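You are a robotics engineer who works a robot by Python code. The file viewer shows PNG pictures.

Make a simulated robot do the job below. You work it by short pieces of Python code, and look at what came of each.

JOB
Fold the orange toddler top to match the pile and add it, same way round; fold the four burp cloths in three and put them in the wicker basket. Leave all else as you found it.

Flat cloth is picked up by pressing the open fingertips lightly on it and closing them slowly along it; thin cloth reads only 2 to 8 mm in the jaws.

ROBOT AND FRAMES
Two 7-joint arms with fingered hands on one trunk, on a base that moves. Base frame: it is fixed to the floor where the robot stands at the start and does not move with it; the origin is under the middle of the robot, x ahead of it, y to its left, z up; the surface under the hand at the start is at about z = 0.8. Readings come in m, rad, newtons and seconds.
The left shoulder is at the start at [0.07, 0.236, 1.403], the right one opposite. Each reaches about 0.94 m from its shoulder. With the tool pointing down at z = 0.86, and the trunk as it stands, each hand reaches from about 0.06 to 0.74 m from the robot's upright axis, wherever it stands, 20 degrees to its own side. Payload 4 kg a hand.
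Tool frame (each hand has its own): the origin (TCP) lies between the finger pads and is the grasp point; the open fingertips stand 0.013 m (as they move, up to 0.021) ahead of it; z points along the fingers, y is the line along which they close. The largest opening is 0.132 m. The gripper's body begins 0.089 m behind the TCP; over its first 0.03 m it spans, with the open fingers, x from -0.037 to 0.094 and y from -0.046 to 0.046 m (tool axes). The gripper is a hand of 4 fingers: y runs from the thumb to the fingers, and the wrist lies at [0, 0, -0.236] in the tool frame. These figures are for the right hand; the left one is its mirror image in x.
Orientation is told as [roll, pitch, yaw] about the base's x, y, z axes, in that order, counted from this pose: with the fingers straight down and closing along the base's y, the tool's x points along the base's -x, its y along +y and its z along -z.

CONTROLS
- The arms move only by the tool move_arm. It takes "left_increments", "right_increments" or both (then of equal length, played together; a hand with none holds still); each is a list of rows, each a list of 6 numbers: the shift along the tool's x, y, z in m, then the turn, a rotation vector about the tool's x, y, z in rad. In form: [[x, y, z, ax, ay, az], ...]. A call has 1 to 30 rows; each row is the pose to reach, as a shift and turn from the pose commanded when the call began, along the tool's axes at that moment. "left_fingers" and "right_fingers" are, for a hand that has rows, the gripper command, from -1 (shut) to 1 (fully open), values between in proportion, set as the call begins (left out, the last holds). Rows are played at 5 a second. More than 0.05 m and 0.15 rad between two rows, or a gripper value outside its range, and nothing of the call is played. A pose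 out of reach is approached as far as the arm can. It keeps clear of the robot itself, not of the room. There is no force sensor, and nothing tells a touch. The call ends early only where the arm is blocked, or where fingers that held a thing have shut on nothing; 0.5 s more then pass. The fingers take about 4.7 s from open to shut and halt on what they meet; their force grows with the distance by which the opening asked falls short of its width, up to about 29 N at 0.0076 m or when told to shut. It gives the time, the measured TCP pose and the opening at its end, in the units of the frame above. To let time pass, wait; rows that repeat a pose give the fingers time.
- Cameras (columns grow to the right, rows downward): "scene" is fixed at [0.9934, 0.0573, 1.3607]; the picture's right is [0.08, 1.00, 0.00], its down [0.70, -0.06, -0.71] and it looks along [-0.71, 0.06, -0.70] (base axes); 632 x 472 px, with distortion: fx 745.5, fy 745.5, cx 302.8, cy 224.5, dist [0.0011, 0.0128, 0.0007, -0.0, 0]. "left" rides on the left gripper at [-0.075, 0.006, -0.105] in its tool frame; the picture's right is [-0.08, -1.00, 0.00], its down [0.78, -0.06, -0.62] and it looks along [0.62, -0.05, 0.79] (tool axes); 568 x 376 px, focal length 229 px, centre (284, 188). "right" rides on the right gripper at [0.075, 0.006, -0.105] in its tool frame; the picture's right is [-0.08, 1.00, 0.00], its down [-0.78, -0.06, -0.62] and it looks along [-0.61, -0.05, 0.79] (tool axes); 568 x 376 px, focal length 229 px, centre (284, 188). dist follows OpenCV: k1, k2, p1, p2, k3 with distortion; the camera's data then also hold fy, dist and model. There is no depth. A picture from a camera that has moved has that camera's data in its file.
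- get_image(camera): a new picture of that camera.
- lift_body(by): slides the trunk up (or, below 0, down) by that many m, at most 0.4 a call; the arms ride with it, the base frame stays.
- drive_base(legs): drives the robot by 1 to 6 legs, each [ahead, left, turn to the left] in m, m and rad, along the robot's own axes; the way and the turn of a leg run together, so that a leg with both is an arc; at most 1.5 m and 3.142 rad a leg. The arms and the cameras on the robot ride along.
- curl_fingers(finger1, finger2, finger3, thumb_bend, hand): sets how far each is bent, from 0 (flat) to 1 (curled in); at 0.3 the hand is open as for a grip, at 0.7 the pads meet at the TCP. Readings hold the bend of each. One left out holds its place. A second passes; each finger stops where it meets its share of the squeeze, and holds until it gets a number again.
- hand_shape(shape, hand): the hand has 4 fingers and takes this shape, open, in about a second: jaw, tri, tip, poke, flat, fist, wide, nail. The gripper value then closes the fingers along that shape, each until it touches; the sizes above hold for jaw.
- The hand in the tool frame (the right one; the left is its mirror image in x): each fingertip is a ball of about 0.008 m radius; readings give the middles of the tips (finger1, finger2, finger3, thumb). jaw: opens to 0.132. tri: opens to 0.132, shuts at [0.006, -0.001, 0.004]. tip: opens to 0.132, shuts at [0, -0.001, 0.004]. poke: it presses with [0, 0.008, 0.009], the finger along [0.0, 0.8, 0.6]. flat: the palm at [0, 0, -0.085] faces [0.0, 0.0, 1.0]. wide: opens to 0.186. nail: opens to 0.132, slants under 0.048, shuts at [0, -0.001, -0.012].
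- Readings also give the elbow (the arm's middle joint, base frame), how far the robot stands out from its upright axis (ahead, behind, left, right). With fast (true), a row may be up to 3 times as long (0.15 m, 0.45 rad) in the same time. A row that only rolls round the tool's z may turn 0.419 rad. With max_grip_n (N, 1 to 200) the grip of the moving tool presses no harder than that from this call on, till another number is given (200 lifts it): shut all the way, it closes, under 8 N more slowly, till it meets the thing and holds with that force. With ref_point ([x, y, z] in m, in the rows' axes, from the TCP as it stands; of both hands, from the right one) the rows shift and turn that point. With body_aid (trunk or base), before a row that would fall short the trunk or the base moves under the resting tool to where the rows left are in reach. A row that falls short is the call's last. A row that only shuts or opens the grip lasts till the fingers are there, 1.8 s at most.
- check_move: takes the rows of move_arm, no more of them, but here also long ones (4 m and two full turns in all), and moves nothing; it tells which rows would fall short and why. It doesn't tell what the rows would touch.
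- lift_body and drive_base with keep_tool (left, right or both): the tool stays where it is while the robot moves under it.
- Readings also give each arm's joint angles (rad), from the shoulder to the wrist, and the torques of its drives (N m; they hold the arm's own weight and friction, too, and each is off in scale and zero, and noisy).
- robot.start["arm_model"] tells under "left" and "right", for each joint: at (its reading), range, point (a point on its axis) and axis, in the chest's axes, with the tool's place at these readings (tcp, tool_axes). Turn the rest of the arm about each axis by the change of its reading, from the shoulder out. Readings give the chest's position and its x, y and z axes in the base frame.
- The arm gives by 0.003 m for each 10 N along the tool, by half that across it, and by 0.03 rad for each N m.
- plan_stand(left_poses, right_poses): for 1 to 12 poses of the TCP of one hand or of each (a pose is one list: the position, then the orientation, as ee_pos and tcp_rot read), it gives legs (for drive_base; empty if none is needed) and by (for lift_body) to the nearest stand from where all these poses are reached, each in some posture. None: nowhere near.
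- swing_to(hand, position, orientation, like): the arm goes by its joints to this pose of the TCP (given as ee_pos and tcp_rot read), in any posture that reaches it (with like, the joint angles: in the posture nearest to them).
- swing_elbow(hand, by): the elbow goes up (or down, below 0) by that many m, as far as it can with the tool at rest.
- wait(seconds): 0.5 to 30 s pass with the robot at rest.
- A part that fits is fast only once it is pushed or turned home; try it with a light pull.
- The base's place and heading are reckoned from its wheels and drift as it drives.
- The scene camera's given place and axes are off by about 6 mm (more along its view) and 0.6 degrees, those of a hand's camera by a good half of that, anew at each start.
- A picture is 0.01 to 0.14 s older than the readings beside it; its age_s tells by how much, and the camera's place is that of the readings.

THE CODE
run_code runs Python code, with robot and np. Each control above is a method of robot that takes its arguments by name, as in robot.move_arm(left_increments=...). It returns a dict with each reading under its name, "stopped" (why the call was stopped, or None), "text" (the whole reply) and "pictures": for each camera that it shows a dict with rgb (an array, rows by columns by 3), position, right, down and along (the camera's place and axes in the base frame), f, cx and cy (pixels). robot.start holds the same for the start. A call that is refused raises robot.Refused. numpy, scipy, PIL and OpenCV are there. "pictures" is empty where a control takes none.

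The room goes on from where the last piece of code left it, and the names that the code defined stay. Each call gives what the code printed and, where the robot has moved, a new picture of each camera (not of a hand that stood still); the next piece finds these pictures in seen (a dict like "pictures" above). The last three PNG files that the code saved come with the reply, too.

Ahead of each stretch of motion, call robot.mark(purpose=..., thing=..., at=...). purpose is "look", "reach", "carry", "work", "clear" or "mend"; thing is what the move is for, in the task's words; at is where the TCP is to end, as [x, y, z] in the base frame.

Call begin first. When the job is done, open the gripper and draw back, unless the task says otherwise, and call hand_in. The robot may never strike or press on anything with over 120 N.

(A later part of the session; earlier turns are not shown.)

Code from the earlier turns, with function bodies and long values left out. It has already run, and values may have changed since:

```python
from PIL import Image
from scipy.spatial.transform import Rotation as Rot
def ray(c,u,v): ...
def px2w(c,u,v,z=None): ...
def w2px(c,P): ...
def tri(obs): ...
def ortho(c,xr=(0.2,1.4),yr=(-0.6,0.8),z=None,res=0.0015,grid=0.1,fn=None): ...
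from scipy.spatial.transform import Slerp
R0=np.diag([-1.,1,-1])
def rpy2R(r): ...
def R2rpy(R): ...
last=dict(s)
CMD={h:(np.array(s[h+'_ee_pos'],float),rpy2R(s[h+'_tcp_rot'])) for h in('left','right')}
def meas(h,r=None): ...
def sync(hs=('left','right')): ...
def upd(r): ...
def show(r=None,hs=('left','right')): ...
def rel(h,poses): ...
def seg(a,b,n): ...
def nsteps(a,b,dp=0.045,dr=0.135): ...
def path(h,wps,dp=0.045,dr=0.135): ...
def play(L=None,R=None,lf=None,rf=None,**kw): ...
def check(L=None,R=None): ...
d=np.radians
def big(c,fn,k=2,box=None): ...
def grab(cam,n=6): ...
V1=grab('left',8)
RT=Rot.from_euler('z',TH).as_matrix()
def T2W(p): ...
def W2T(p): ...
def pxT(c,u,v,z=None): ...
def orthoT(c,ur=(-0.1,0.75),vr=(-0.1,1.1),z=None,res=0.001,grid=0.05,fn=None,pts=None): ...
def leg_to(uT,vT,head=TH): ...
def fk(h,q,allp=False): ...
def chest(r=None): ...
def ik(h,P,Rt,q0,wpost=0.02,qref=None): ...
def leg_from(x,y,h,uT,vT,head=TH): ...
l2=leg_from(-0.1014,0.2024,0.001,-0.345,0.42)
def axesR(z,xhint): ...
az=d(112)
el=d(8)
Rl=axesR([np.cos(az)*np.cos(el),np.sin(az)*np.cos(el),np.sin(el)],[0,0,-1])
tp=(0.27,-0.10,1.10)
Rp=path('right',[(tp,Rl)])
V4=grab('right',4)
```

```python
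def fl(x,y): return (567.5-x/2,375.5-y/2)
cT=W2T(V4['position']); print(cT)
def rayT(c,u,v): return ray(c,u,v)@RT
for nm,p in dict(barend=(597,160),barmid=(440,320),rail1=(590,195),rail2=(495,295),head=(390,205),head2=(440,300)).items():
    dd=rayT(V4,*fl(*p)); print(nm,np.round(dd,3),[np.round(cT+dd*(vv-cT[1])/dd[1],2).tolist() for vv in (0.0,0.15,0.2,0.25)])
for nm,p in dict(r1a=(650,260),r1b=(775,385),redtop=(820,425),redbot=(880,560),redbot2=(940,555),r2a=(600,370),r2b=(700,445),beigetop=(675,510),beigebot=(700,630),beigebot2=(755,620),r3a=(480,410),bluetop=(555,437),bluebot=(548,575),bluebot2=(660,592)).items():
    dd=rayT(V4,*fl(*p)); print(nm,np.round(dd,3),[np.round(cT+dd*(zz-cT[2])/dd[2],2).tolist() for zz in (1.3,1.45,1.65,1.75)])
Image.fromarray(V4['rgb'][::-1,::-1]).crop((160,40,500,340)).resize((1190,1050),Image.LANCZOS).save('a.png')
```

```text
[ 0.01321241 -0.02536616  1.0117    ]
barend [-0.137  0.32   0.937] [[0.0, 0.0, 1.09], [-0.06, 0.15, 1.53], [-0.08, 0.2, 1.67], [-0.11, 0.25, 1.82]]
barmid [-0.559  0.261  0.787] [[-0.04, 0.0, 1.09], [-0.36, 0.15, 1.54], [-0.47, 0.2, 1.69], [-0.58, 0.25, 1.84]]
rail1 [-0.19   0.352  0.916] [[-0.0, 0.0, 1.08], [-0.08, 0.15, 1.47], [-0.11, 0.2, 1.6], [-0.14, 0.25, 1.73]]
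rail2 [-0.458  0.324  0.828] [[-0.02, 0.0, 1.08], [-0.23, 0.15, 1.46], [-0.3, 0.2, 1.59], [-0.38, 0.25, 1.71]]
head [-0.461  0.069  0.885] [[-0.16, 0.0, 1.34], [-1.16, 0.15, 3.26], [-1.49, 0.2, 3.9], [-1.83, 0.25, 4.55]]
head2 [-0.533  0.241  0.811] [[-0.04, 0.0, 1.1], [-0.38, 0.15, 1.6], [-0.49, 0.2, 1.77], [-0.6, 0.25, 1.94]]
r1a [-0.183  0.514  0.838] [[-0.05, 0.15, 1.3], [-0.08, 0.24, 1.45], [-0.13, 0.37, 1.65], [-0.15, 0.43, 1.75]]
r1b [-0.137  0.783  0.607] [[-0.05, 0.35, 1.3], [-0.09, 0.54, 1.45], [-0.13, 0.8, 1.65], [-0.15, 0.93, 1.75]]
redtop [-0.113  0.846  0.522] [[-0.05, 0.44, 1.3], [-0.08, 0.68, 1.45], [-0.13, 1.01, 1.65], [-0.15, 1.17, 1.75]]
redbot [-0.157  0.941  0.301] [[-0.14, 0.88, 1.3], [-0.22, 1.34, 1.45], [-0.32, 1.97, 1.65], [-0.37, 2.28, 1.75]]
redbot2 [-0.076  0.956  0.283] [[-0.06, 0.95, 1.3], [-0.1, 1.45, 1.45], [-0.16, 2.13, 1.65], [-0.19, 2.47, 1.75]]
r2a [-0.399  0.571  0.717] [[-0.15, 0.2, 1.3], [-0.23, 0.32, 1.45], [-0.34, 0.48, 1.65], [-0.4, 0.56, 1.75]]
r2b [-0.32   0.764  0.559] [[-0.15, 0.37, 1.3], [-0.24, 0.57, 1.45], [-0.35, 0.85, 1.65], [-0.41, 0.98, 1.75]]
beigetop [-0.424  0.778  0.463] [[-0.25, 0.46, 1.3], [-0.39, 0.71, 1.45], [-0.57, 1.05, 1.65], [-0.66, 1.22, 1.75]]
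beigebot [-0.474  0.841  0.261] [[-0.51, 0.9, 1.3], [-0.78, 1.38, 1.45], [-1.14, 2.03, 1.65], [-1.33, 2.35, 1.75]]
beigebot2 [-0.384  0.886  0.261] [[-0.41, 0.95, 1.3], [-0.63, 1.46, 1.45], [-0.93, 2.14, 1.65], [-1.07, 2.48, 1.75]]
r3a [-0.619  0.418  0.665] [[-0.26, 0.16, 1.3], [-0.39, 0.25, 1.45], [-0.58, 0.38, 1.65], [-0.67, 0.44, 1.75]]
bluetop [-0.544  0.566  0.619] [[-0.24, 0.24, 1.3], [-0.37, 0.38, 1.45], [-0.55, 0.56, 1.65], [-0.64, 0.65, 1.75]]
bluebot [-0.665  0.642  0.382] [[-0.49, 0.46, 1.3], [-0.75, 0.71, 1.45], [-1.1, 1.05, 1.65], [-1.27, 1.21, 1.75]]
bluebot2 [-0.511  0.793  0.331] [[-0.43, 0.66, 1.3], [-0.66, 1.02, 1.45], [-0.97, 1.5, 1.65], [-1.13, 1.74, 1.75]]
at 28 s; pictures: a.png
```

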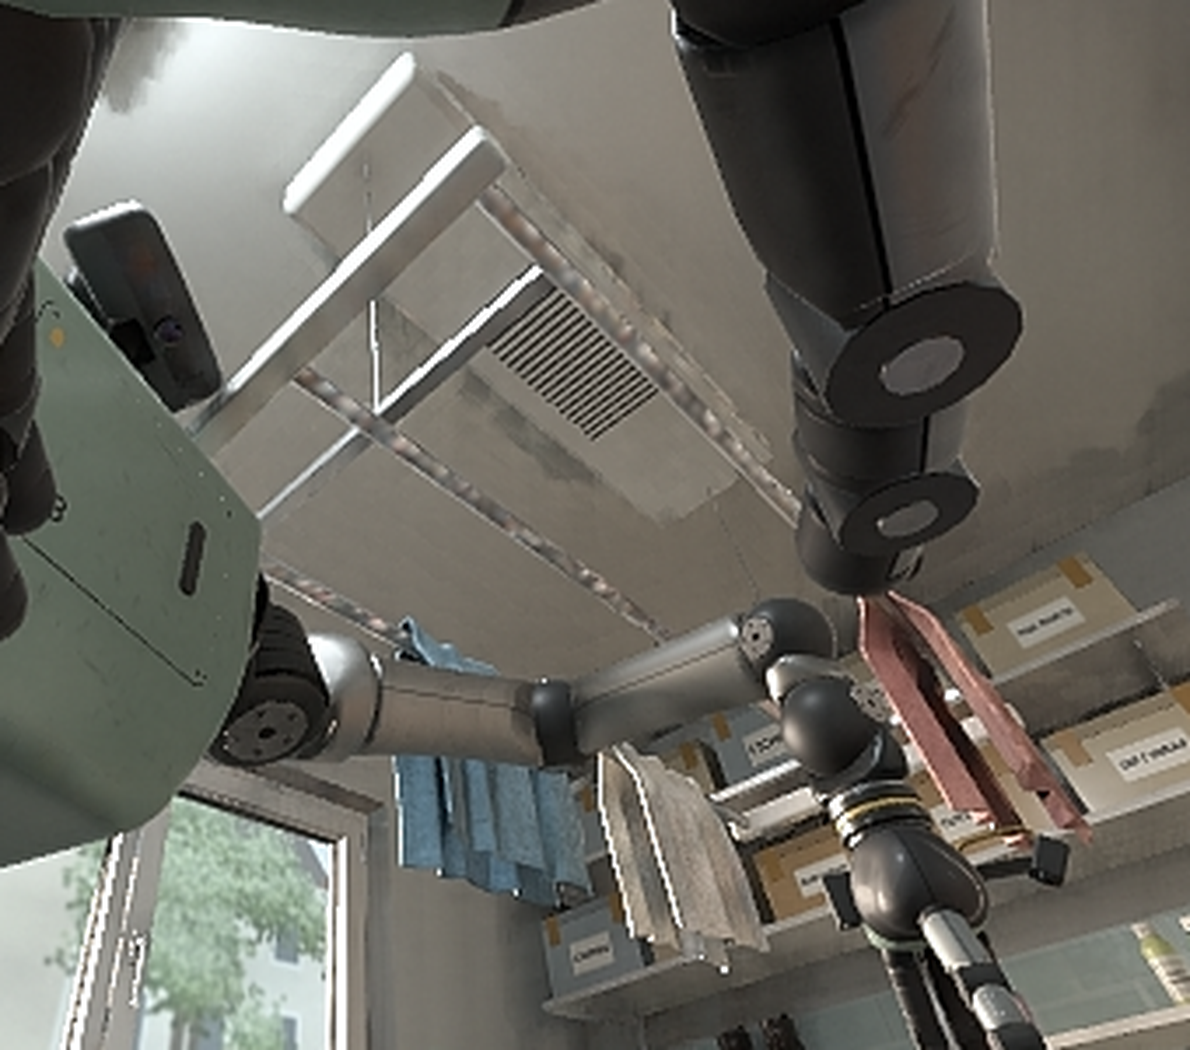

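```python
robot.mark(purpose="mend",thing="the way under the airer",at=[0.32,-0.09,0.98])
Rp=path('right',[((0.32,-0.09,0.98),rpy2R([0,0,d(90)]))])
Lp=seg(CMD['left'],(np.array([0.42,0.45,1.01]),rpy2R([0,0,0])),len(Rp))
r=play(L=Lp,R=Rp)
r=upd(robot.lift_body(by=-0.20,keep_tool='both')); sync(); show()
if not r['stopped'] and last['chest position'][2]<1.23:
    lg=leg_to(-0.28,0.42); print(lg)
    robot.mark(purpose="reach",thing="the orange toddler top",at=[float(x) for x in T2W([0.14,0.28,0.98])])
    r=upd(robot.drive_base(legs=[lg])); sync(); show()
    print(W2T([*last['robot x, y, heading'][:2],0]))
```

```text
t 34.1 stopped None base [-0.1015, 0.0528, 0.002] chest [-0.0984, 0.0531, 1.2056]
left [0.4203, 0.4507, 1.011] [0.002, 0.002, 0.005] w 0.1319 cmd-meas [0. 0. 0.] q [2.283, 0.946, -2.238, 1.681, -1.47, 0.38, -2.517] elb [0.1489, 0.5549, 1.337]
right [0.3205, -0.0896, 0.9803] [-0.004, 0.002, 1.576] w 0.1319 cmd-meas [0. 0. 0.] q [2.053, 0.628, -1.836, 2.196, -1.363, 0.321, -0.026] elb [0.2358, -0.3627, 1.337]
[0.24364234342369276, 0.33886709645441443, -0.3981897402027128]
t 37.1 stopped None base [0.2016, 0.3381, -0.404] chest [0.2064, 0.3361, 1.2054]
left [0.8391, 0.4998, 1.0094] [0.002, 0.002, -0.396] w 0.1319 cmd-meas [0. 0. 0.] q [2.279, 0.944, -2.238, 1.681, -1.468, 0.379, -2.517] elb [0.63, 0.7009, 1.3369]
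right [0.5366, 0.0415, 0.9792] [-0.003, 0.002, 1.176] w 0.1319 cmd-meas [0. 0. 0.] q [2.051, 0.627, -1.838, 2.194, -1.363, 0.319, -0.026] elb [0.3519, -0.1772, 1.3369]
[-0.28115247  0.42231488  0.        ]
at 37 s; pictures: scene, right, left
```

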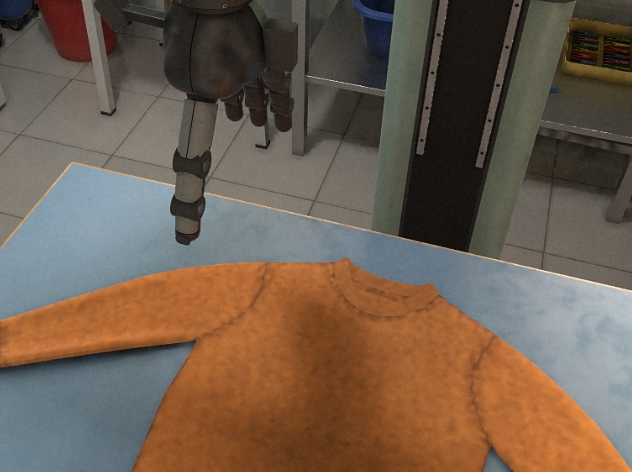

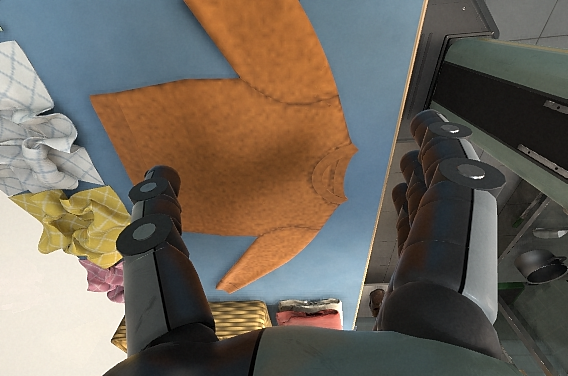

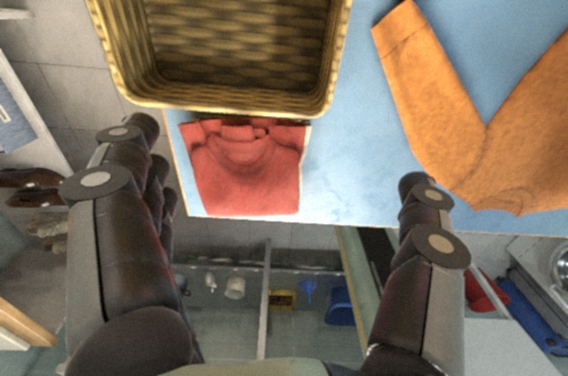

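```python
V5=grab('left',12); V5r=grab('right',6)
big(V5,'a.png',k=7,box=(165,95,330,235))
orthoT(V5,ur=(-0.02,0.42),vr=(0.55,1.05),z=0.85,res=0.0005,grid=0.05,fn='b.png')
big(V5r,'c.png',k=8,box=(230,280,370,345))
```

```text
at 37 s; pictures: a.png, b.png, c.png
```

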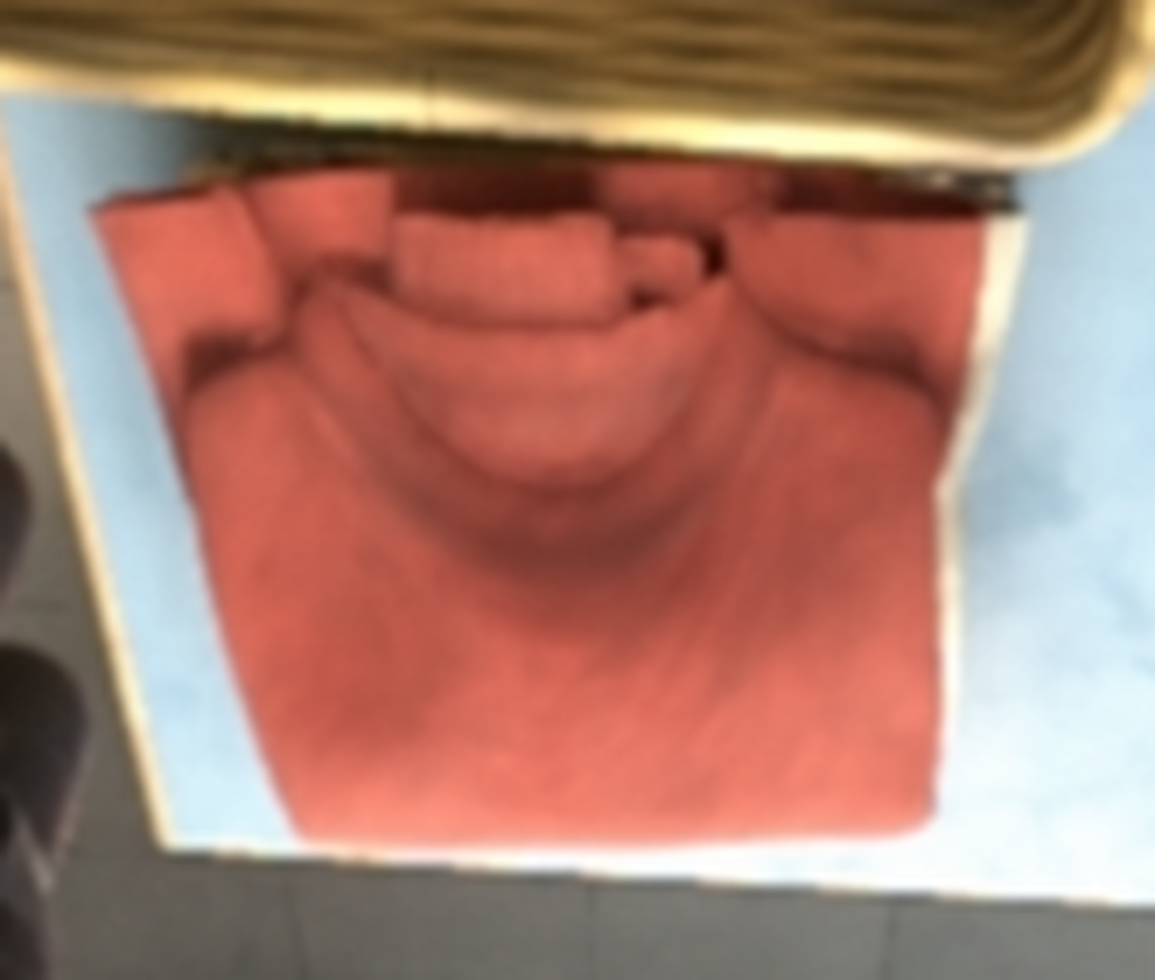

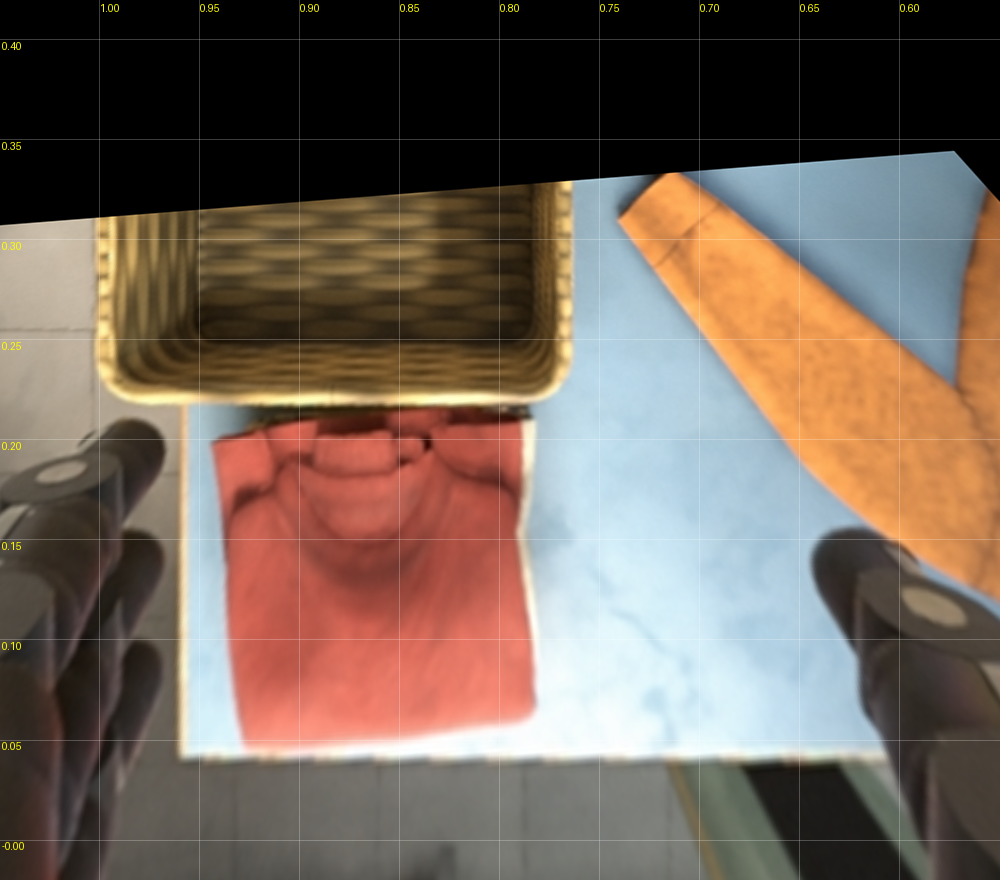

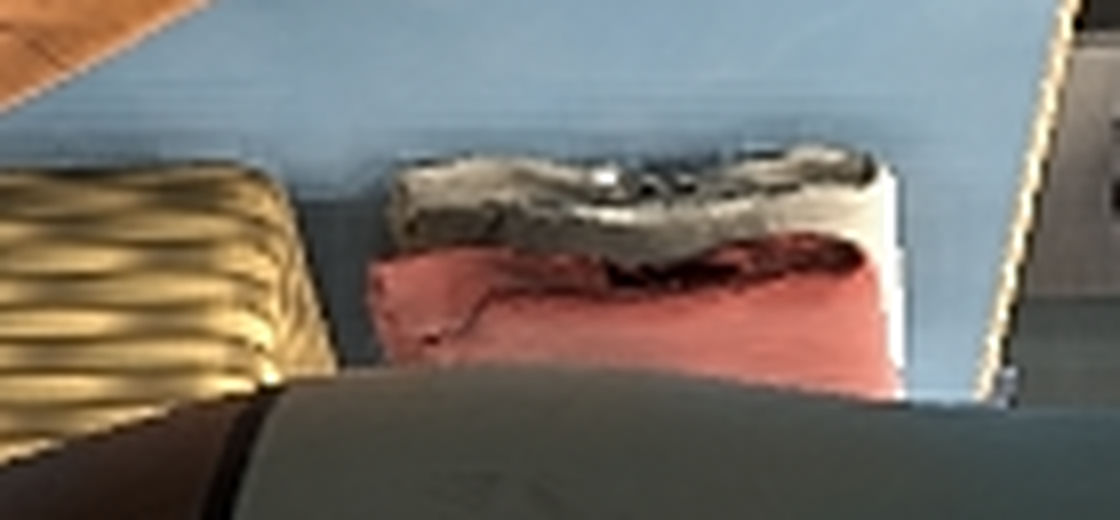

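```python
S3=grab('scene',4)
orthoT(V5r,ur=(-0.05,0.65),vr=(0.0,1.0),z=0.806,fn='a.png')
orthoT(S3,ur=(-0.05,0.45),vr=(0.0,0.75),z=0.806,res=0.0008,fn='b.png')
orthoT(V5,ur=(-0.05,0.45),vr=(0.3,1.05),z=0.806,res=0.0008,fn='c.png')
for nm,a,b in [('red near-left',(187,195),(208,215)),('red far-left',(207,151),(178,125)),('red near-right',(239,208),(298,213)),('cuff a',(287,149),(371,29)),('table corner',(176,212),(188,216)),('armpit',(337,195),(487,127))]:
    P,e=tri([(V1,*a),(V5,*b)]); print(nm,np.round(W2T(P),3),e)
```

```text
red near-left [0.04  0.926 0.843] [array([-1.2, -0.5]), array([ 2.1, -0.6])]
red far-left [0.192 0.946 0.836] [array([-1.1, -0.6]), array([ 3.1, -0.5])]
red near-right [0.056 0.777 0.842] [array([-1.2, -0.1]), array([ 1.9, -0.5])]
cuff a [0.31  0.724 0.805] [array([-0.9,  0.3]), array([ 3. , -1.6])]
table corner [-0.005  0.966  0.799] [array([-5.9, -2.8]), array([ 9.8, -2.3])]
armpit [0.211 0.524 0.805] [array([-0.8,  0.4]), array([ 2.6, -0.7])]
at 37 s; pictures: a.png, b.png, c.png
```

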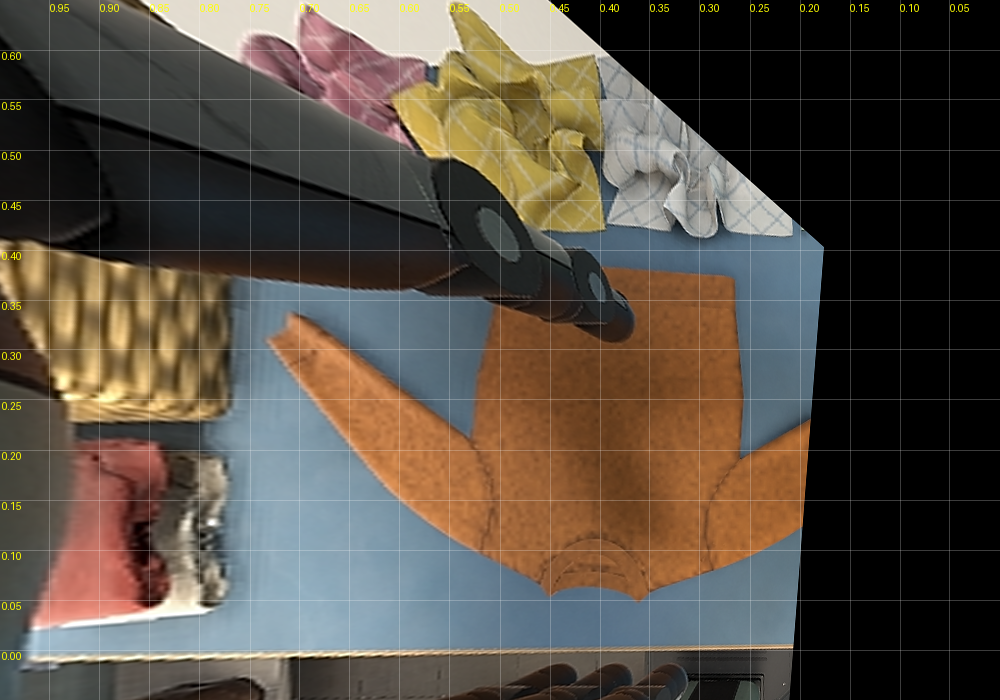

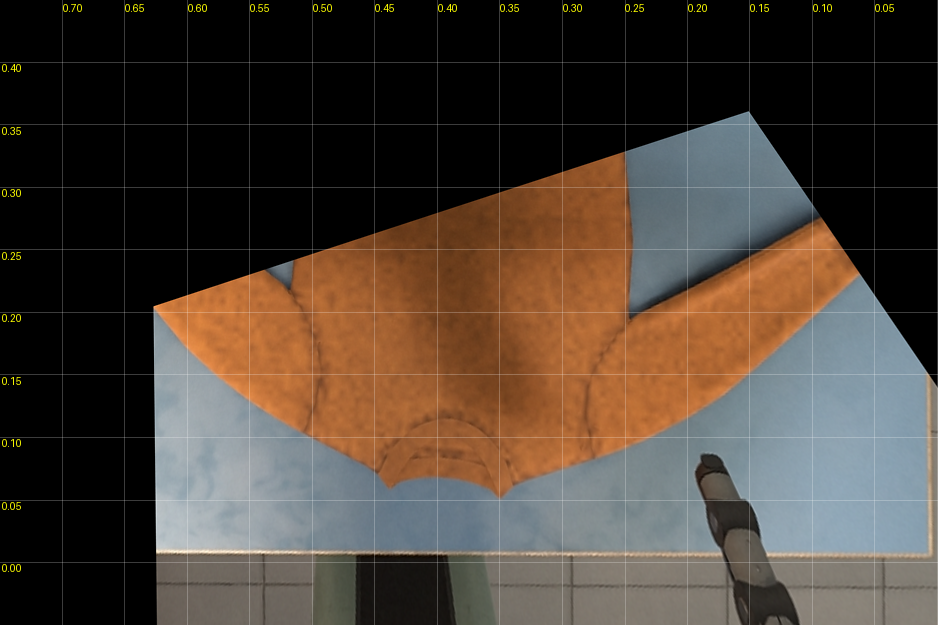

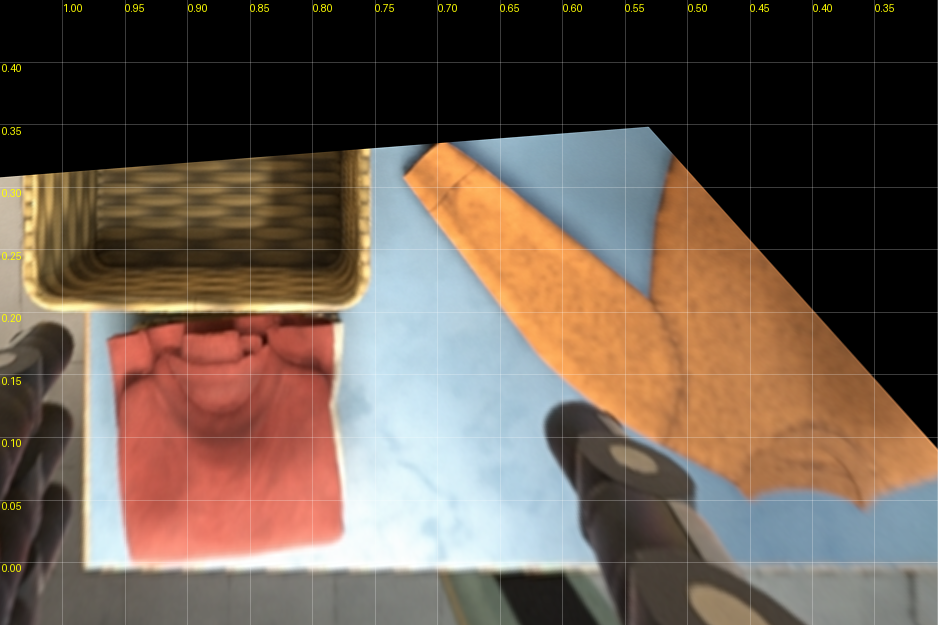

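```python
SOFF=np.array([-0.006,0.011,0.0])
def scene(n=3):
    c=grab('scene',n); c['position']=np.array(c['position'])+RT@SOFF; return c
def PT(u,v,z,yaw=90,fw=0,lf=0):
    # yaw in table axes (deg); fw: fingers lean forward (+u); lf: fingers lean to the left (+v)
    R=RT@Rot.from_rotvec([d(lf),-d(fw),0]).as_matrix()@Rot.from_euler('z',d(yaw)).as_matrix()@R0
    return (T2W([u,v,z]),R)
def ikT(h,pose,q0=None,dz=0):
    cp,cR=chest(); q0=last[h+'_joint angles'] if q0 is None else q0
    x,e,er,el=ik(h,cR.T@(pose[0]-cp-[0,0,dz]),cR.T@pose[1],np.array(q0)); return x,e,er,W2T(cR@el+cp+[0,0,dz])
def tryik(h,poses,dz=0,q0=None):
    q=q0
    for p in poses:
        q,e,er,el=ikT(h,p,q,dz); print(h[0],np.round(W2T(p[0]),2),np.round(q,2),'e',round(e,3),round(er,2),'elb',np.round(el,2))
for fw,lf in((0,0),(0,25),(20,25),(30,0),(45,20)):
    print(fw,lf)
    tryik('right',[PT(0.1,0.30,0.81),PT(0.1,0.3,1.0,90,fw/2,lf/2),PT(0.05,0.3,1.14,90,fw,lf),PT(0.15,0.3,1.03,90,fw/2,lf/2),PT(0.36,0.3,0.83)])
print(PT(0,0,0,90,30,0)[1][:,2]@RT,PT(0,0,0,90,0,30)[1][:,2]@RT)
```

```text
0 0
r [0.1  0.3  0.81] [ 1.7   0.5  -2.02  2.18 -1.19 -0.13  0.05] e 0.0 0.0 elb [0.11 0.04 1.23]
r [0.1 0.3 1. ] [ 2.08  0.59 -1.75  2.3  -1.37  0.39  0.14] e 0.0 0.0 elb [0.06 0.02 1.35]
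r [0.05 0.3  1.14] [ 2.39  0.62 -1.55  2.3  -1.47  0.82  0.16] e 0.0 0.0 elb [-0.01  0.01  1.43]
r [0.15 0.3  1.03] [ 2.15  0.55 -1.81  2.1  -1.38  0.46 -0.04] e 0.0 0.0 elb [0.05 0.03 1.37]
r [0.36 0.3  0.83] [ 1.76  0.16 -2.24  1.15 -1.05  0.43 -0.54] e 0.0 0.0 elb [0.13 0.15 1.25]
0 25
r [0.1  0.3  0.81] [ 1.7   0.5  -2.02  2.18 -1.19 -0.13  0.05] e 0.0 0.0 elb [0.11 0.04 1.23]
r [0.1 0.3 1. ] [ 2.04  0.81 -1.74  2.36 -1.23  0.35  0.05] e 0.0 0.0 elb [ 0.02 -0.05  1.32]
r [0.05 0.3  1.14] [ 2.26  1.04 -1.49  2.42 -1.19  0.76  0.15] e 0.0 0.0 elb [-0.06 -0.1   1.34]
r [0.15 0.3  1.03] [ 2.09  0.75 -1.77  2.17 -1.26  0.43 -0.09] e 0.0 0.0 elb [ 0.03 -0.03  1.34]
r [0.36 0.3  0.83] [ 1.76  0.16 -2.23  1.14 -1.06  0.42 -0.55] e 0.0 0.0 elb [0.13 0.15 1.25]
20 25
r [0.1  0.3  0.81] [ 1.7   0.5  -2.02  2.18 -1.19 -0.13  0.05] e 0.0 0.0 elb [0.11 0.04 1.23]
r [0.1 0.3 1. ] [ 2.07  0.82 -1.73  2.5  -1.22  0.17  0.16] e 0.0 0.0 elb [ 0.02 -0.05  1.33]
r [0.05 0.3  1.14] [ 1.97  0.96 -0.99  2.51 -1.47  0.59  0.2 ] e 0.02 0.11 elb [-0.01 -0.09  1.31]
r [0.15 0.3  1.03] [ 1.85  0.8  -1.42  2.3  -1.47  0.21 -0.01] e 0.0 0.0 elb [ 0.04 -0.04  1.28]
r [0.36 0.3  0.83] [ 1.65  0.21 -1.98  1.07 -1.25  0.25 -0.69] e 0.0 0.0 elb [0.13 0.14 1.22]
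30 0
r [0.1  0.3  0.81] [ 1.7   0.5  -2.02  2.18 -1.19 -0.13  0.05] e 0.0 0.0 elb [0.11 0.04 1.23]
r [0.1 0.3 1. ] [ 2.14  0.56 -1.74  2.51 -1.36  0.15  0.37] e 0.0 0.0 elb [0.05 0.03 1.37]
r [0.05 0.3  1.14] [ 2.52  0.52 -1.44  2.51 -1.47  0.59  0.47] e 0.019 0.11 elb [-0.03  0.04  1.47]
r [0.15 0.3  1.03] [ 2.18  0.58 -1.76  2.33 -1.37  0.21  0.17] e 0.0 0.0 elb [0.05 0.02 1.38]
r [0.36 0.3  0.83] [ 1.76  0.16 -2.24  1.15 -1.04  0.43 -0.54] e 0.0 0.0 elb [0.13 0.15 1.25]
45 20
r [0.1  0.3  0.81] [ 1.7   0.5  -2.02  2.18 -1.19 -0.13  0.05] e 0.0 0.0 elb [0.11 0.04 1.23]
r [0.1 0.3 1. ] [ 1.89  0.71 -1.51  2.51 -1.47  0.04  0.26] e 0.018 0.1 elb [ 0.06 -0.02  1.3 ]
r [0.05 0.3  1.14] [ 2.34  0.75 -1.27  2.51 -1.47  0.47  0.35] e 0.057 0.33 elb [-0.02 -0.03  1.4 ]
r [0.15 0.3  1.03] [ 1.99  0.77 -1.56  2.48 -1.4   0.01  0.17] e 0.0 0.0 elb [ 0.04 -0.04  1.32]
r [0.36 0.3  0.83] [ 1.69  0.19 -2.09  1.1  -1.18  0.33 -0.63] e 0.0 0.0 elb [0.13 0.14 1.23]
[ 5.00000000e-01 -4.03799854e-18 -8.66025404e-01] [-8.22148557e-18  5.00000000e-01 -8.66025404e-01]
at 37 s; pictures: none, as the robot has not moved
```

```python
from scipy.interpolate import PchipInterpolator
def gv(w): return float(np.clip(w/0.066-1,-1,1))
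def spline(W,dp=0.04,dr=0.125,ease=True,nmin=1,smooth=True):
    # W: {hand:[pose,...]} equal lengths; start from CMD; returns rows per hand on a smooth, synchronised path
    hs=list(W); K={h:[CMD[h]]+list(W[h]) for h in hs}; m=len(K[hs[0]])
    dps=dp if np.ndim(dp) else [dp]*(m-1)
    ts=[0]
    for i in range(m-1):
        ts.append(ts[-1]+max(0.3,max(max(np.linalg.norm(K[h][i+1][0]-K[h][i][0])/dps[i],Rot.from_matrix(K[h][i][1].T@K[h][i+1][1]).magnitude()/dr) for h in hs)))
    ts=np.array(ts); n=max(nmin,int(np.ceil(ts[-1]))+(1 if ease else 0))
    while True:
        w=np.ones(n)
        if ease and n>=3: w[0]=0.6; w[-1]=0.5
        tt=np.cumsum(w)/w.sum()*ts[-1]; tt[-1]=ts[-1]; out={}; ok=True
        for h in hs:
            P=np.array([k[0] for k in K[h]])
            f=PchipInterpolator(ts,W2T(P)) if (smooth and m>2) else (lambda t,P=P: np.stack([np.interp(t,ts,W2T(P)[:,j]) for j in range(3)],-1))
            sl=Slerp(ts,Rot.from_matrix([k[1] for k in K[h]]))
            out[h]=[(T2W(p),R) for p,R in zip(f(tt),sl(tt).as_matrix())]
            a=CMD[h]
            for b in out[h]:
                if np.linalg.norm(b[0]-a[0])>0.049 or Rot.from_matrix(a[1].T@b[1]).magnitude()>0.148: ok=False
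                a=b
        if ok: return out
        n+=1
def go(L=None,R=None,lf=None,rf=None,dp=0.04,dr=0.125,nmin=1,chk=False,smooth=True,**kw):
    W={}
    if L: W['left']=L
    if R: W['right']=R
    o=spline(W,dp,dr,nmin=nmin,smooth=smooth)
    if chk:
        n=len(next(iter(o.values()))); idx=np.unique(np.linspace(0,n-1,min(n,30)).round().astype(int))
        print(n,'rows',check(L=[o['left'][i] for i in idx] if L else None,R=[o['right'][i] for i in idx] if R else None)['text'].split('\nleft finger')[0].split('\nright finger')[0]); return
    return play(L=o.get('left'),R=o.get('right'),lf=lf,rf=rf,**kw)
def st(hs=('left','right')):
    print('t',last['time_s'],'stop',last['stopped'],'chestz',last['chest position'][2])
    for h in hs:
        p,R=meas(h); print(h[0],'T',np.round(W2T(p),4),'err',np.round((p-CMD[h][0])@RT*1000,1),'rot',round(np.degrees(Rot.from_matrix(CMD[h][1].T@R).magnitude()),1),'w',last[h+'_gripper_width'],'tips',last[h+'_fingertips'],'q',last[h+'_joint angles'],'tq',last[h+'_joint torques'])
def mark(purpose,thing,pose): robot.mark(purpose=purpose,thing=thing,at=[round(float(x),3) for x in pose[0]])
TOP='the orange toddler top'
gl=(0.105,0.501); gr=(0.089,0.303)
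mark('reach',TOP,PT(*gr,0.825))
r=go(L=[PT(0.15,0.60,0.95,50),PT(*gl,0.845,70)],R=[PT(0.11,0.295,0.92,96),PT(*gr,0.845,100)],lf=gv(0.046),rf=gv(0.046),nmin=16)
st()
```

```text
t 40.7 stop None chestz 1.2055
l T [0.1041 0.499  0.8458] err [-0.9 -2.   0.8] rot 0.2 w 0.0465 tips [[-0.0228, 0.0312, 0.0051], [-0.0003, 0.0313, 0.0049], [0.0233, 0.0309, 0.0051], [0.0003, -0.0333, 0.0028]] q [1.833, 0.375, -2.026, 2.185, -1.14, -0.003, -0.162] tq [18.82, -1.49, 9.01, 0.4, -0.13, 0.1, -0.14]
r T [0.0881 0.3016 0.8448] err [-0.9 -1.4 -0.2] rot 0.3 w 0.0448 tips [[0.0231, 0.0311, 0.0056], [-0.0002, 0.031, 0.0047], [-0.0235, 0.0309, 0.0052], [0.0003, -0.0327, 0.0036]] q [1.85, 0.485, -2.065, 2.285, -1.14, -0.045, -0.023] tq [15.21, 0.37, 7.02, 0.5, 0.07, -0.1, 0.12]
at 41 s; pictures: scene, right, left
```

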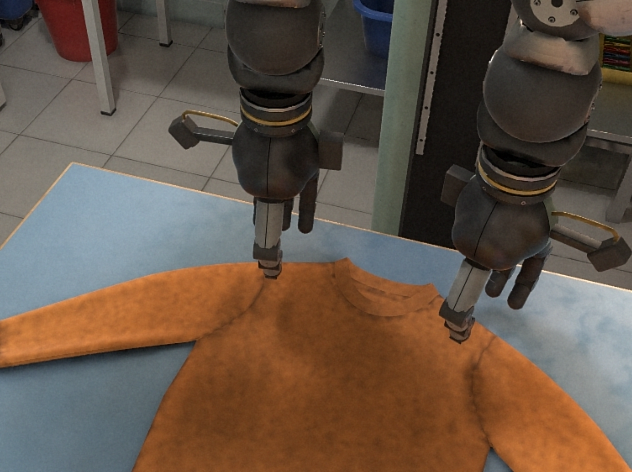

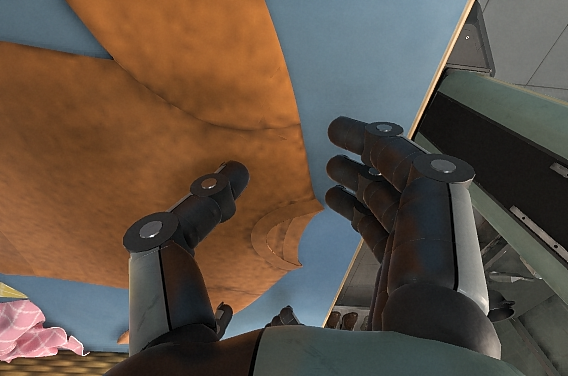

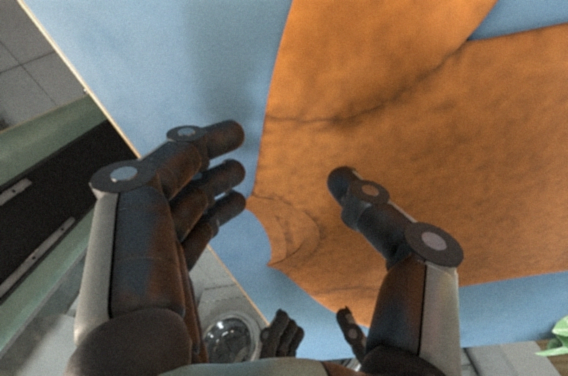

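```python
def tipsW(h,pose=None):
    p,R=pose or meas(h); return np.array(last[h+'_fingertips'])@R.T+p
def tipsT(h,pose=None): return W2T(tipsW(h,pose))
cr=grab('right',3); cl=grab('left',5); cs=scene()
print(tri([(cr,324,208),(V5r,357,147)]), tri([(cr,303,266),(V5r,345,203)]), tri([(cr,114,59),(V5r,240,80)]))
print(tri([(cr,324,208),(cs,347,258)]),tri([(cl,245,197),(cs,431,284)]),tri([(cl,245,197),(cr,303,266)]),tri([(cl,268,265),(cr,324,208)]))
pts=list(tipsT('left'))+list(tipsT('right'))
orthoT(cr,ur=(-0.02,0.25),vr=(0.18,0.62),z=0.805,res=0.0005,fn='a.png',pts=pts)
orthoT(cl,ur=(-0.02,0.25),vr=(0.18,0.62),z=0.805,res=0.0005,fn='b.png',pts=pts)
print(w2px(cs,tipsW('left')),w2px(cs,tipsW('right')))
```

```text
(array([0.4815628 , 0.15186418, 0.80526134]), [array([-0.8, -0.2]), array([ 0.5, -0. ])]) (array([0.52855813, 0.26655227, 0.78109622]), [array([-1.5, -0.5]), array([1.1, 0.1])]) (array([0.57772204, 0.00797346, 0.79695702]), [array([0.9, 3.8]), array([-0.3, -1.9])])
(array([0.48043586, 0.15502041, 0.80384429]), [array([0.9, 0.9]), array([-0.6,  0.9])]) (array([0.52042415, 0.23587685, 0.79723066]), [array([-2.6,  4.1]), array([1. , 4.2])]) (array([0.52345811, 0.23908528, 0.79844431]), [array([-2.9,  1.2]), array([-2.2, -1. ])]) (array([0.48081561, 0.15402514, 0.80366076]), [array([ 0.2, -0.1]), array([0.3, 0.1])])
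[[519.28148932 302.12446174]
 [496.8330873  290.08118412]
 [473.6394004  278.43484575]
 [461.40822947 333.04883046]] [[259.0823228  225.21375856]
 [282.11862416 226.86880049]
 [305.34281105 229.54352688]
 [270.79480079 273.48576952]]
at 41 s; pictures: a.png, b.png
```

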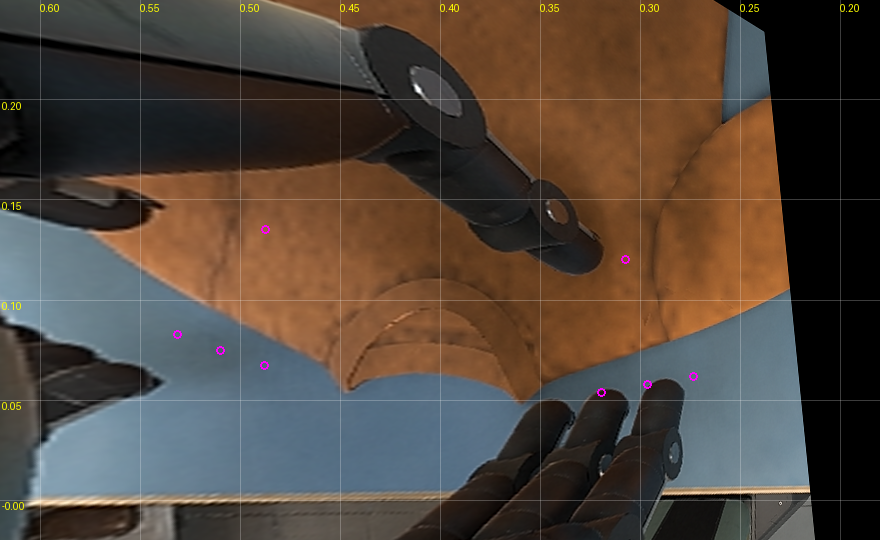

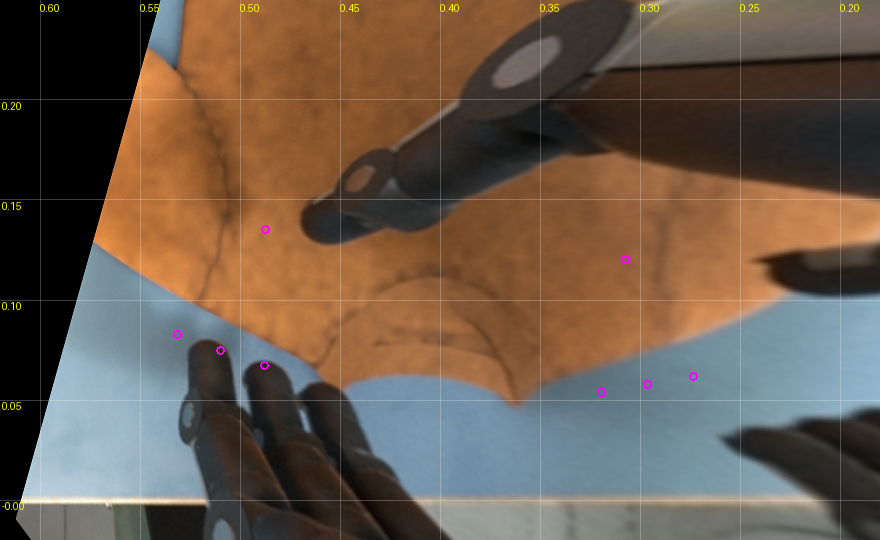

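```python
gl=(0.107,0.500); gr=(0.091,0.303)
mark('reach',TOP,PT(*gr,0.813))
r=go(L=[PT(*gl,0.8135,70)],R=[PT(*gr,0.8135,100)],dp=0.012)
st()
```

```text
t 41.9 stop None chestz 1.2056
l T [0.1067 0.4982 0.8151] err [-0.3 -1.8  1.6] rot 0.2 w 0.0465 tips [[-0.0228, 0.0312, 0.0051], [-0.0003, 0.0313, 0.0049], [0.0233, 0.0309, 0.0051], [0.0003, -0.0333, 0.0028]] q [1.766, 0.358, -2.065, 2.135, -1.114, -0.068, -0.199] tq [18.06, -1.56, 7.99, 1.72, 0.17, 0.14, -0.21]
r T [0.091  0.3021 0.8147] err [-0.  -0.9  1.2] rot 0.4 w 0.0448 tips [[0.0231, 0.0311, 0.0056], [-0.0002, 0.031, 0.0047], [-0.0235, 0.0309, 0.0052], [0.0003, -0.0327, 0.0036]] q [1.778, 0.471, -2.1, 2.236, -1.112, -0.119, -0.061] tq [14.06, 0.22, 5.93, 0.95, 0.08, 0.17, 0.04]
at 42 s; pictures: scene, right, left
```

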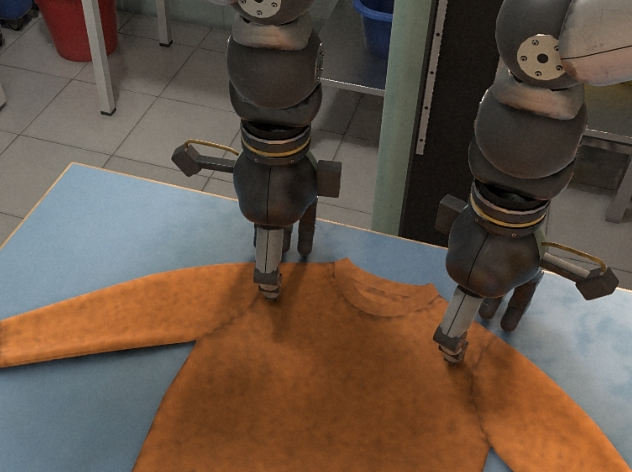

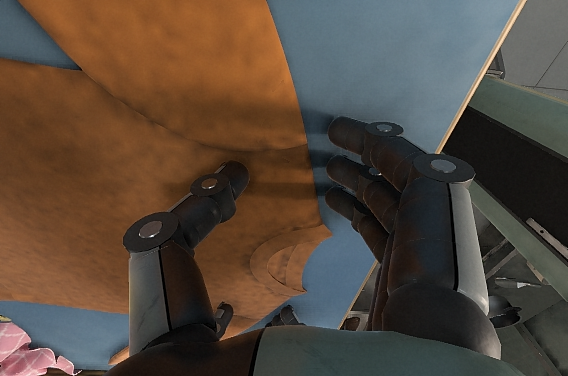

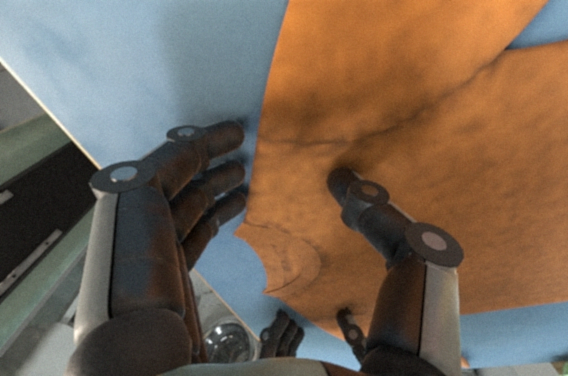

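```python
cr2=grab('right',2)
print(tri([(cr,324,208),(cr2,332,234)]), tri([(cr,114,59),(cr2,81,70)]))
r=go(L=[PT(*gl,0.8095,70)],R=[PT(*gr,0.8095,100)],dp=0.012)
st()
```

```text
(array([0.48162137, 0.15920934, 0.79811297]), [array([-0.4,  0.1]), array([ 0.4, -0.1])]) (array([0.5711557 , 0.00640293, 0.80522196]), [array([-0.1, -0.3]), array([0.3, 0.4])])
t 42.7 stop None chestz 1.2058
l T [0.1067 0.4983 0.8147] err [-0.3 -1.7  5.2] rot 0.5 w 0.0463 tips [[-0.0228, 0.0312, 0.0051], [-0.0003, 0.0313, 0.0049], [0.0233, 0.0309, 0.0051], [0.0, -0.0331, 0.0041]] q [1.763, 0.358, -2.066, 2.135, -1.112, -0.075, -0.201] tq [15.1, -2.08, 5.93, 1.7, 0.91, 0.19, -0.22]
r T [0.0909 0.3021 0.8143] err [-0.1 -0.9  4.8] rot 0.4 w 0.0456 tips [[0.0233, 0.0301, 0.0048], [-0.0002, 0.031, 0.0047], [-0.0235, 0.0309, 0.0052], [-0.0005, -0.0329, 0.0025]] q [1.775, 0.471, -2.1, 2.231, -1.112, -0.12, -0.068] tq [12.12, -0.08, 4.25, 0.33, 0.32, 0.02, 0.0]
at 43 s; pictures: scene
```

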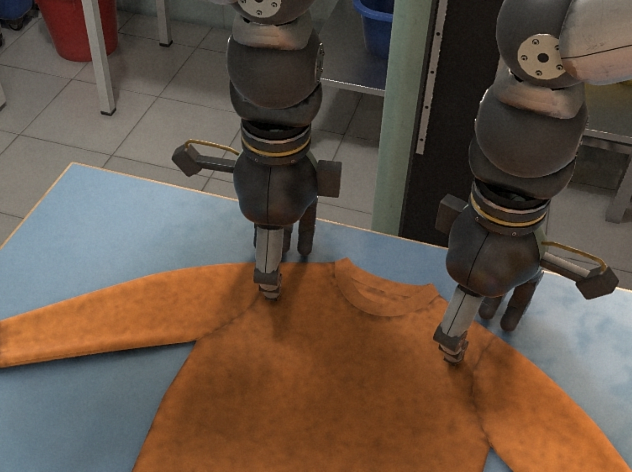

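```python
ZC=0.815
mark('reach',TOP,PT(*gr,0.8125))
r=play(L=[PT(*gl,0.8125,70)]*10,R=[PT(*gr,0.8125,100)]*10,lf=-1,rf=-1)
st()
```

```text
t 45.2 stop None chestz 1.2056
l T [0.1066 0.4974 0.8154] err [-0.4 -2.6  2.9] rot 0.4 w 0.0018 tips [[-0.0226, 0.0045, 0.0051], [0.0002, 0.0058, 0.0061], [0.0224, 0.0041, 0.0055], [0.0003, -0.0149, 0.0037]] q [1.766, 0.36, -2.063, 2.136, -1.112, -0.072, -0.201] tq [16.65, -1.16, 6.29, 1.37, -0.54, 0.22, -0.21]
r T [0.0915 0.3024 0.8148] err [ 0.5 -0.6  2.3] rot 0.7 w 0.0034 tips [[0.0228, 0.0014, 0.0057], [0.0004, 0.0034, 0.0063], [-0.0235, 0.0019, 0.006], [-0.0006, -0.0199, 0.0043]] q [1.778, 0.473, -2.098, 2.236, -1.112, -0.122, -0.065] tq [13.13, 0.27, 4.51, 1.22, -0.24, 0.45, 0.04]
at 45 s; pictures: scene, right, left
```

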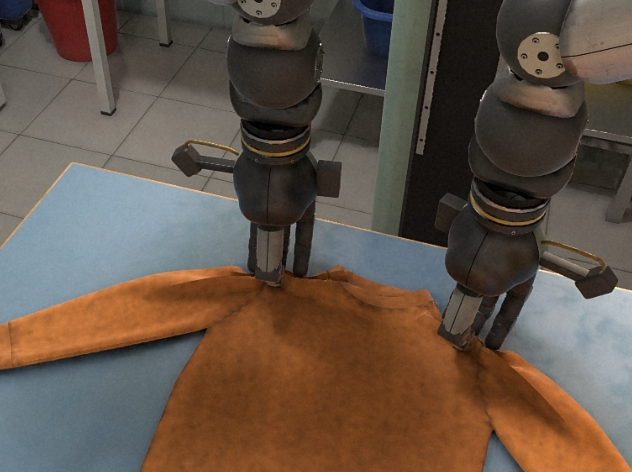

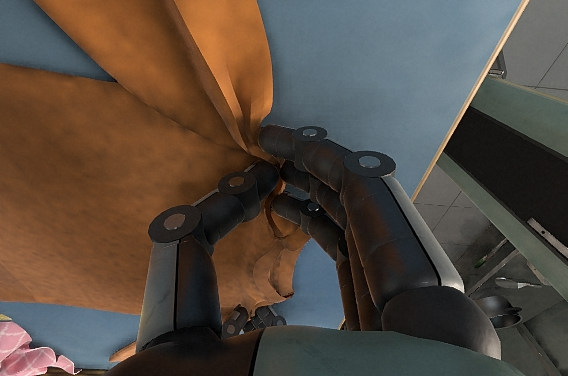

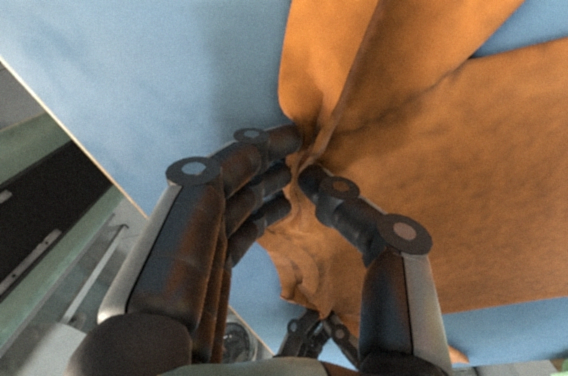

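```python
Lw=[PT(0.107,0.50,0.86,72),PT(0.085,0.50,1.0,85,0,-7),PT(0.035,0.502,1.135,90,0,-14)]
Rw=[PT(0.091,0.302,0.86,98),PT(0.08,0.30,1.0,93,0,7),PT(0.035,0.298,1.135,90,0,14)]
go(L=Lw,R=Rw,dp=0.03,chk=True)
mark('work',TOP,Rw[-1])
r=go(L=Lw,R=Rw,dp=[0.018,0.03,0.03]); st()
```

```text
13 rows every row is in reach
t 50.0 stop None chestz 1.2054
l T [0.033  0.5017 1.1351] err [-2.  -0.3  0.1] rot 0.1 w 0.0 tips [[-0.0221, -0.013, -0.0016], [0.0004, 0.0162, 0.0106], [0.0237, -0.0141, -0.0035], [0.0001, 0.0036, -0.0009]] q [2.339, 0.761, -1.487, 2.412, -1.208, 0.764, 0.363] tq [11.87, -3.83, 6.86, -7.18, 0.45, -0.04, -0.19]
r T [0.0341 0.2965 1.1349] err [-0.9 -1.5 -0.1] rot 0.2 w 0.0 tips [[0.0234, -0.0134, -0.0018], [-0.0007, 0.0099, 0.0091], [-0.0223, -0.0137, -0.0032], [-0.0003, -0.0013, 0.0001]] q [2.423, 0.885, -1.585, 2.44, -1.227, 0.815, 0.232] tq [9.14, -4.28, 5.46, -5.51, 0.36, -0.04, 0.1]
at 50 s; pictures: scene, right, left
```

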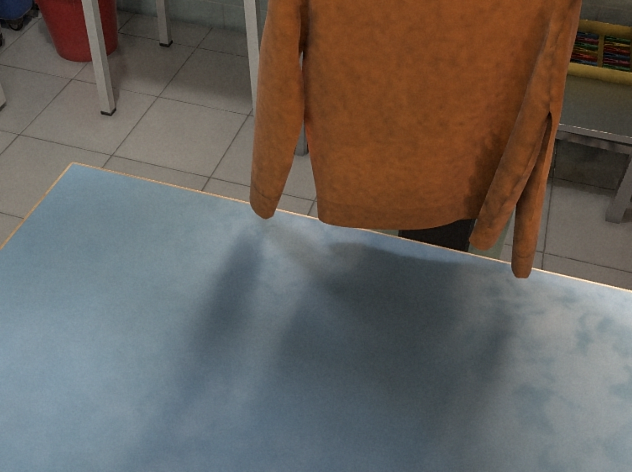

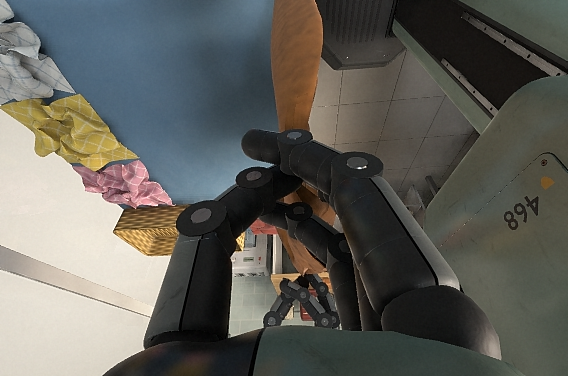

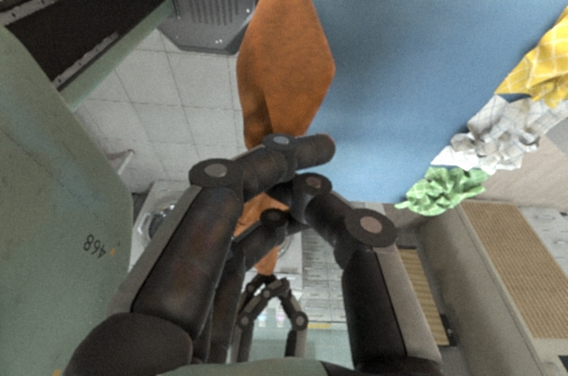

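```python
cs=scene(); big(cs,'a.png',k=3,box=(230,0,632,300))
def pxU(c,u,v,uu):
    dd=rayT(c,u,v); p=W2T(c['position']); return p+dd*(uu-p[0])/dd[0]
for p in [(262,217),(320,220),(470,220),(482,249),(521,277),(550,115),(302,55)]: print(p,np.round(pxU(cs,*p,0.035),3),np.round(pxU(cs,*p,0.07),3))
```

```text
(262, 217) [0.035 0.266 0.824] [0.07 0.28 0.86]
(320, 220) [0.035 0.329 0.838] [0.07  0.339 0.874]
(470, 220) [0.035 0.473 0.882] [0.07  0.473 0.914]
(482, 249) [0.035 0.489 0.849] [0.07  0.489 0.883]
(521, 277) [0.035 0.531 0.823] [0.07  0.527 0.86 ]
(550, 115) [0.035 0.516 1.01 ] [0.07  0.513 1.034]
(302, 55) [0.035 0.31  1.025] [0.07  0.321 1.048]
at 53 s; pictures: a.png
```

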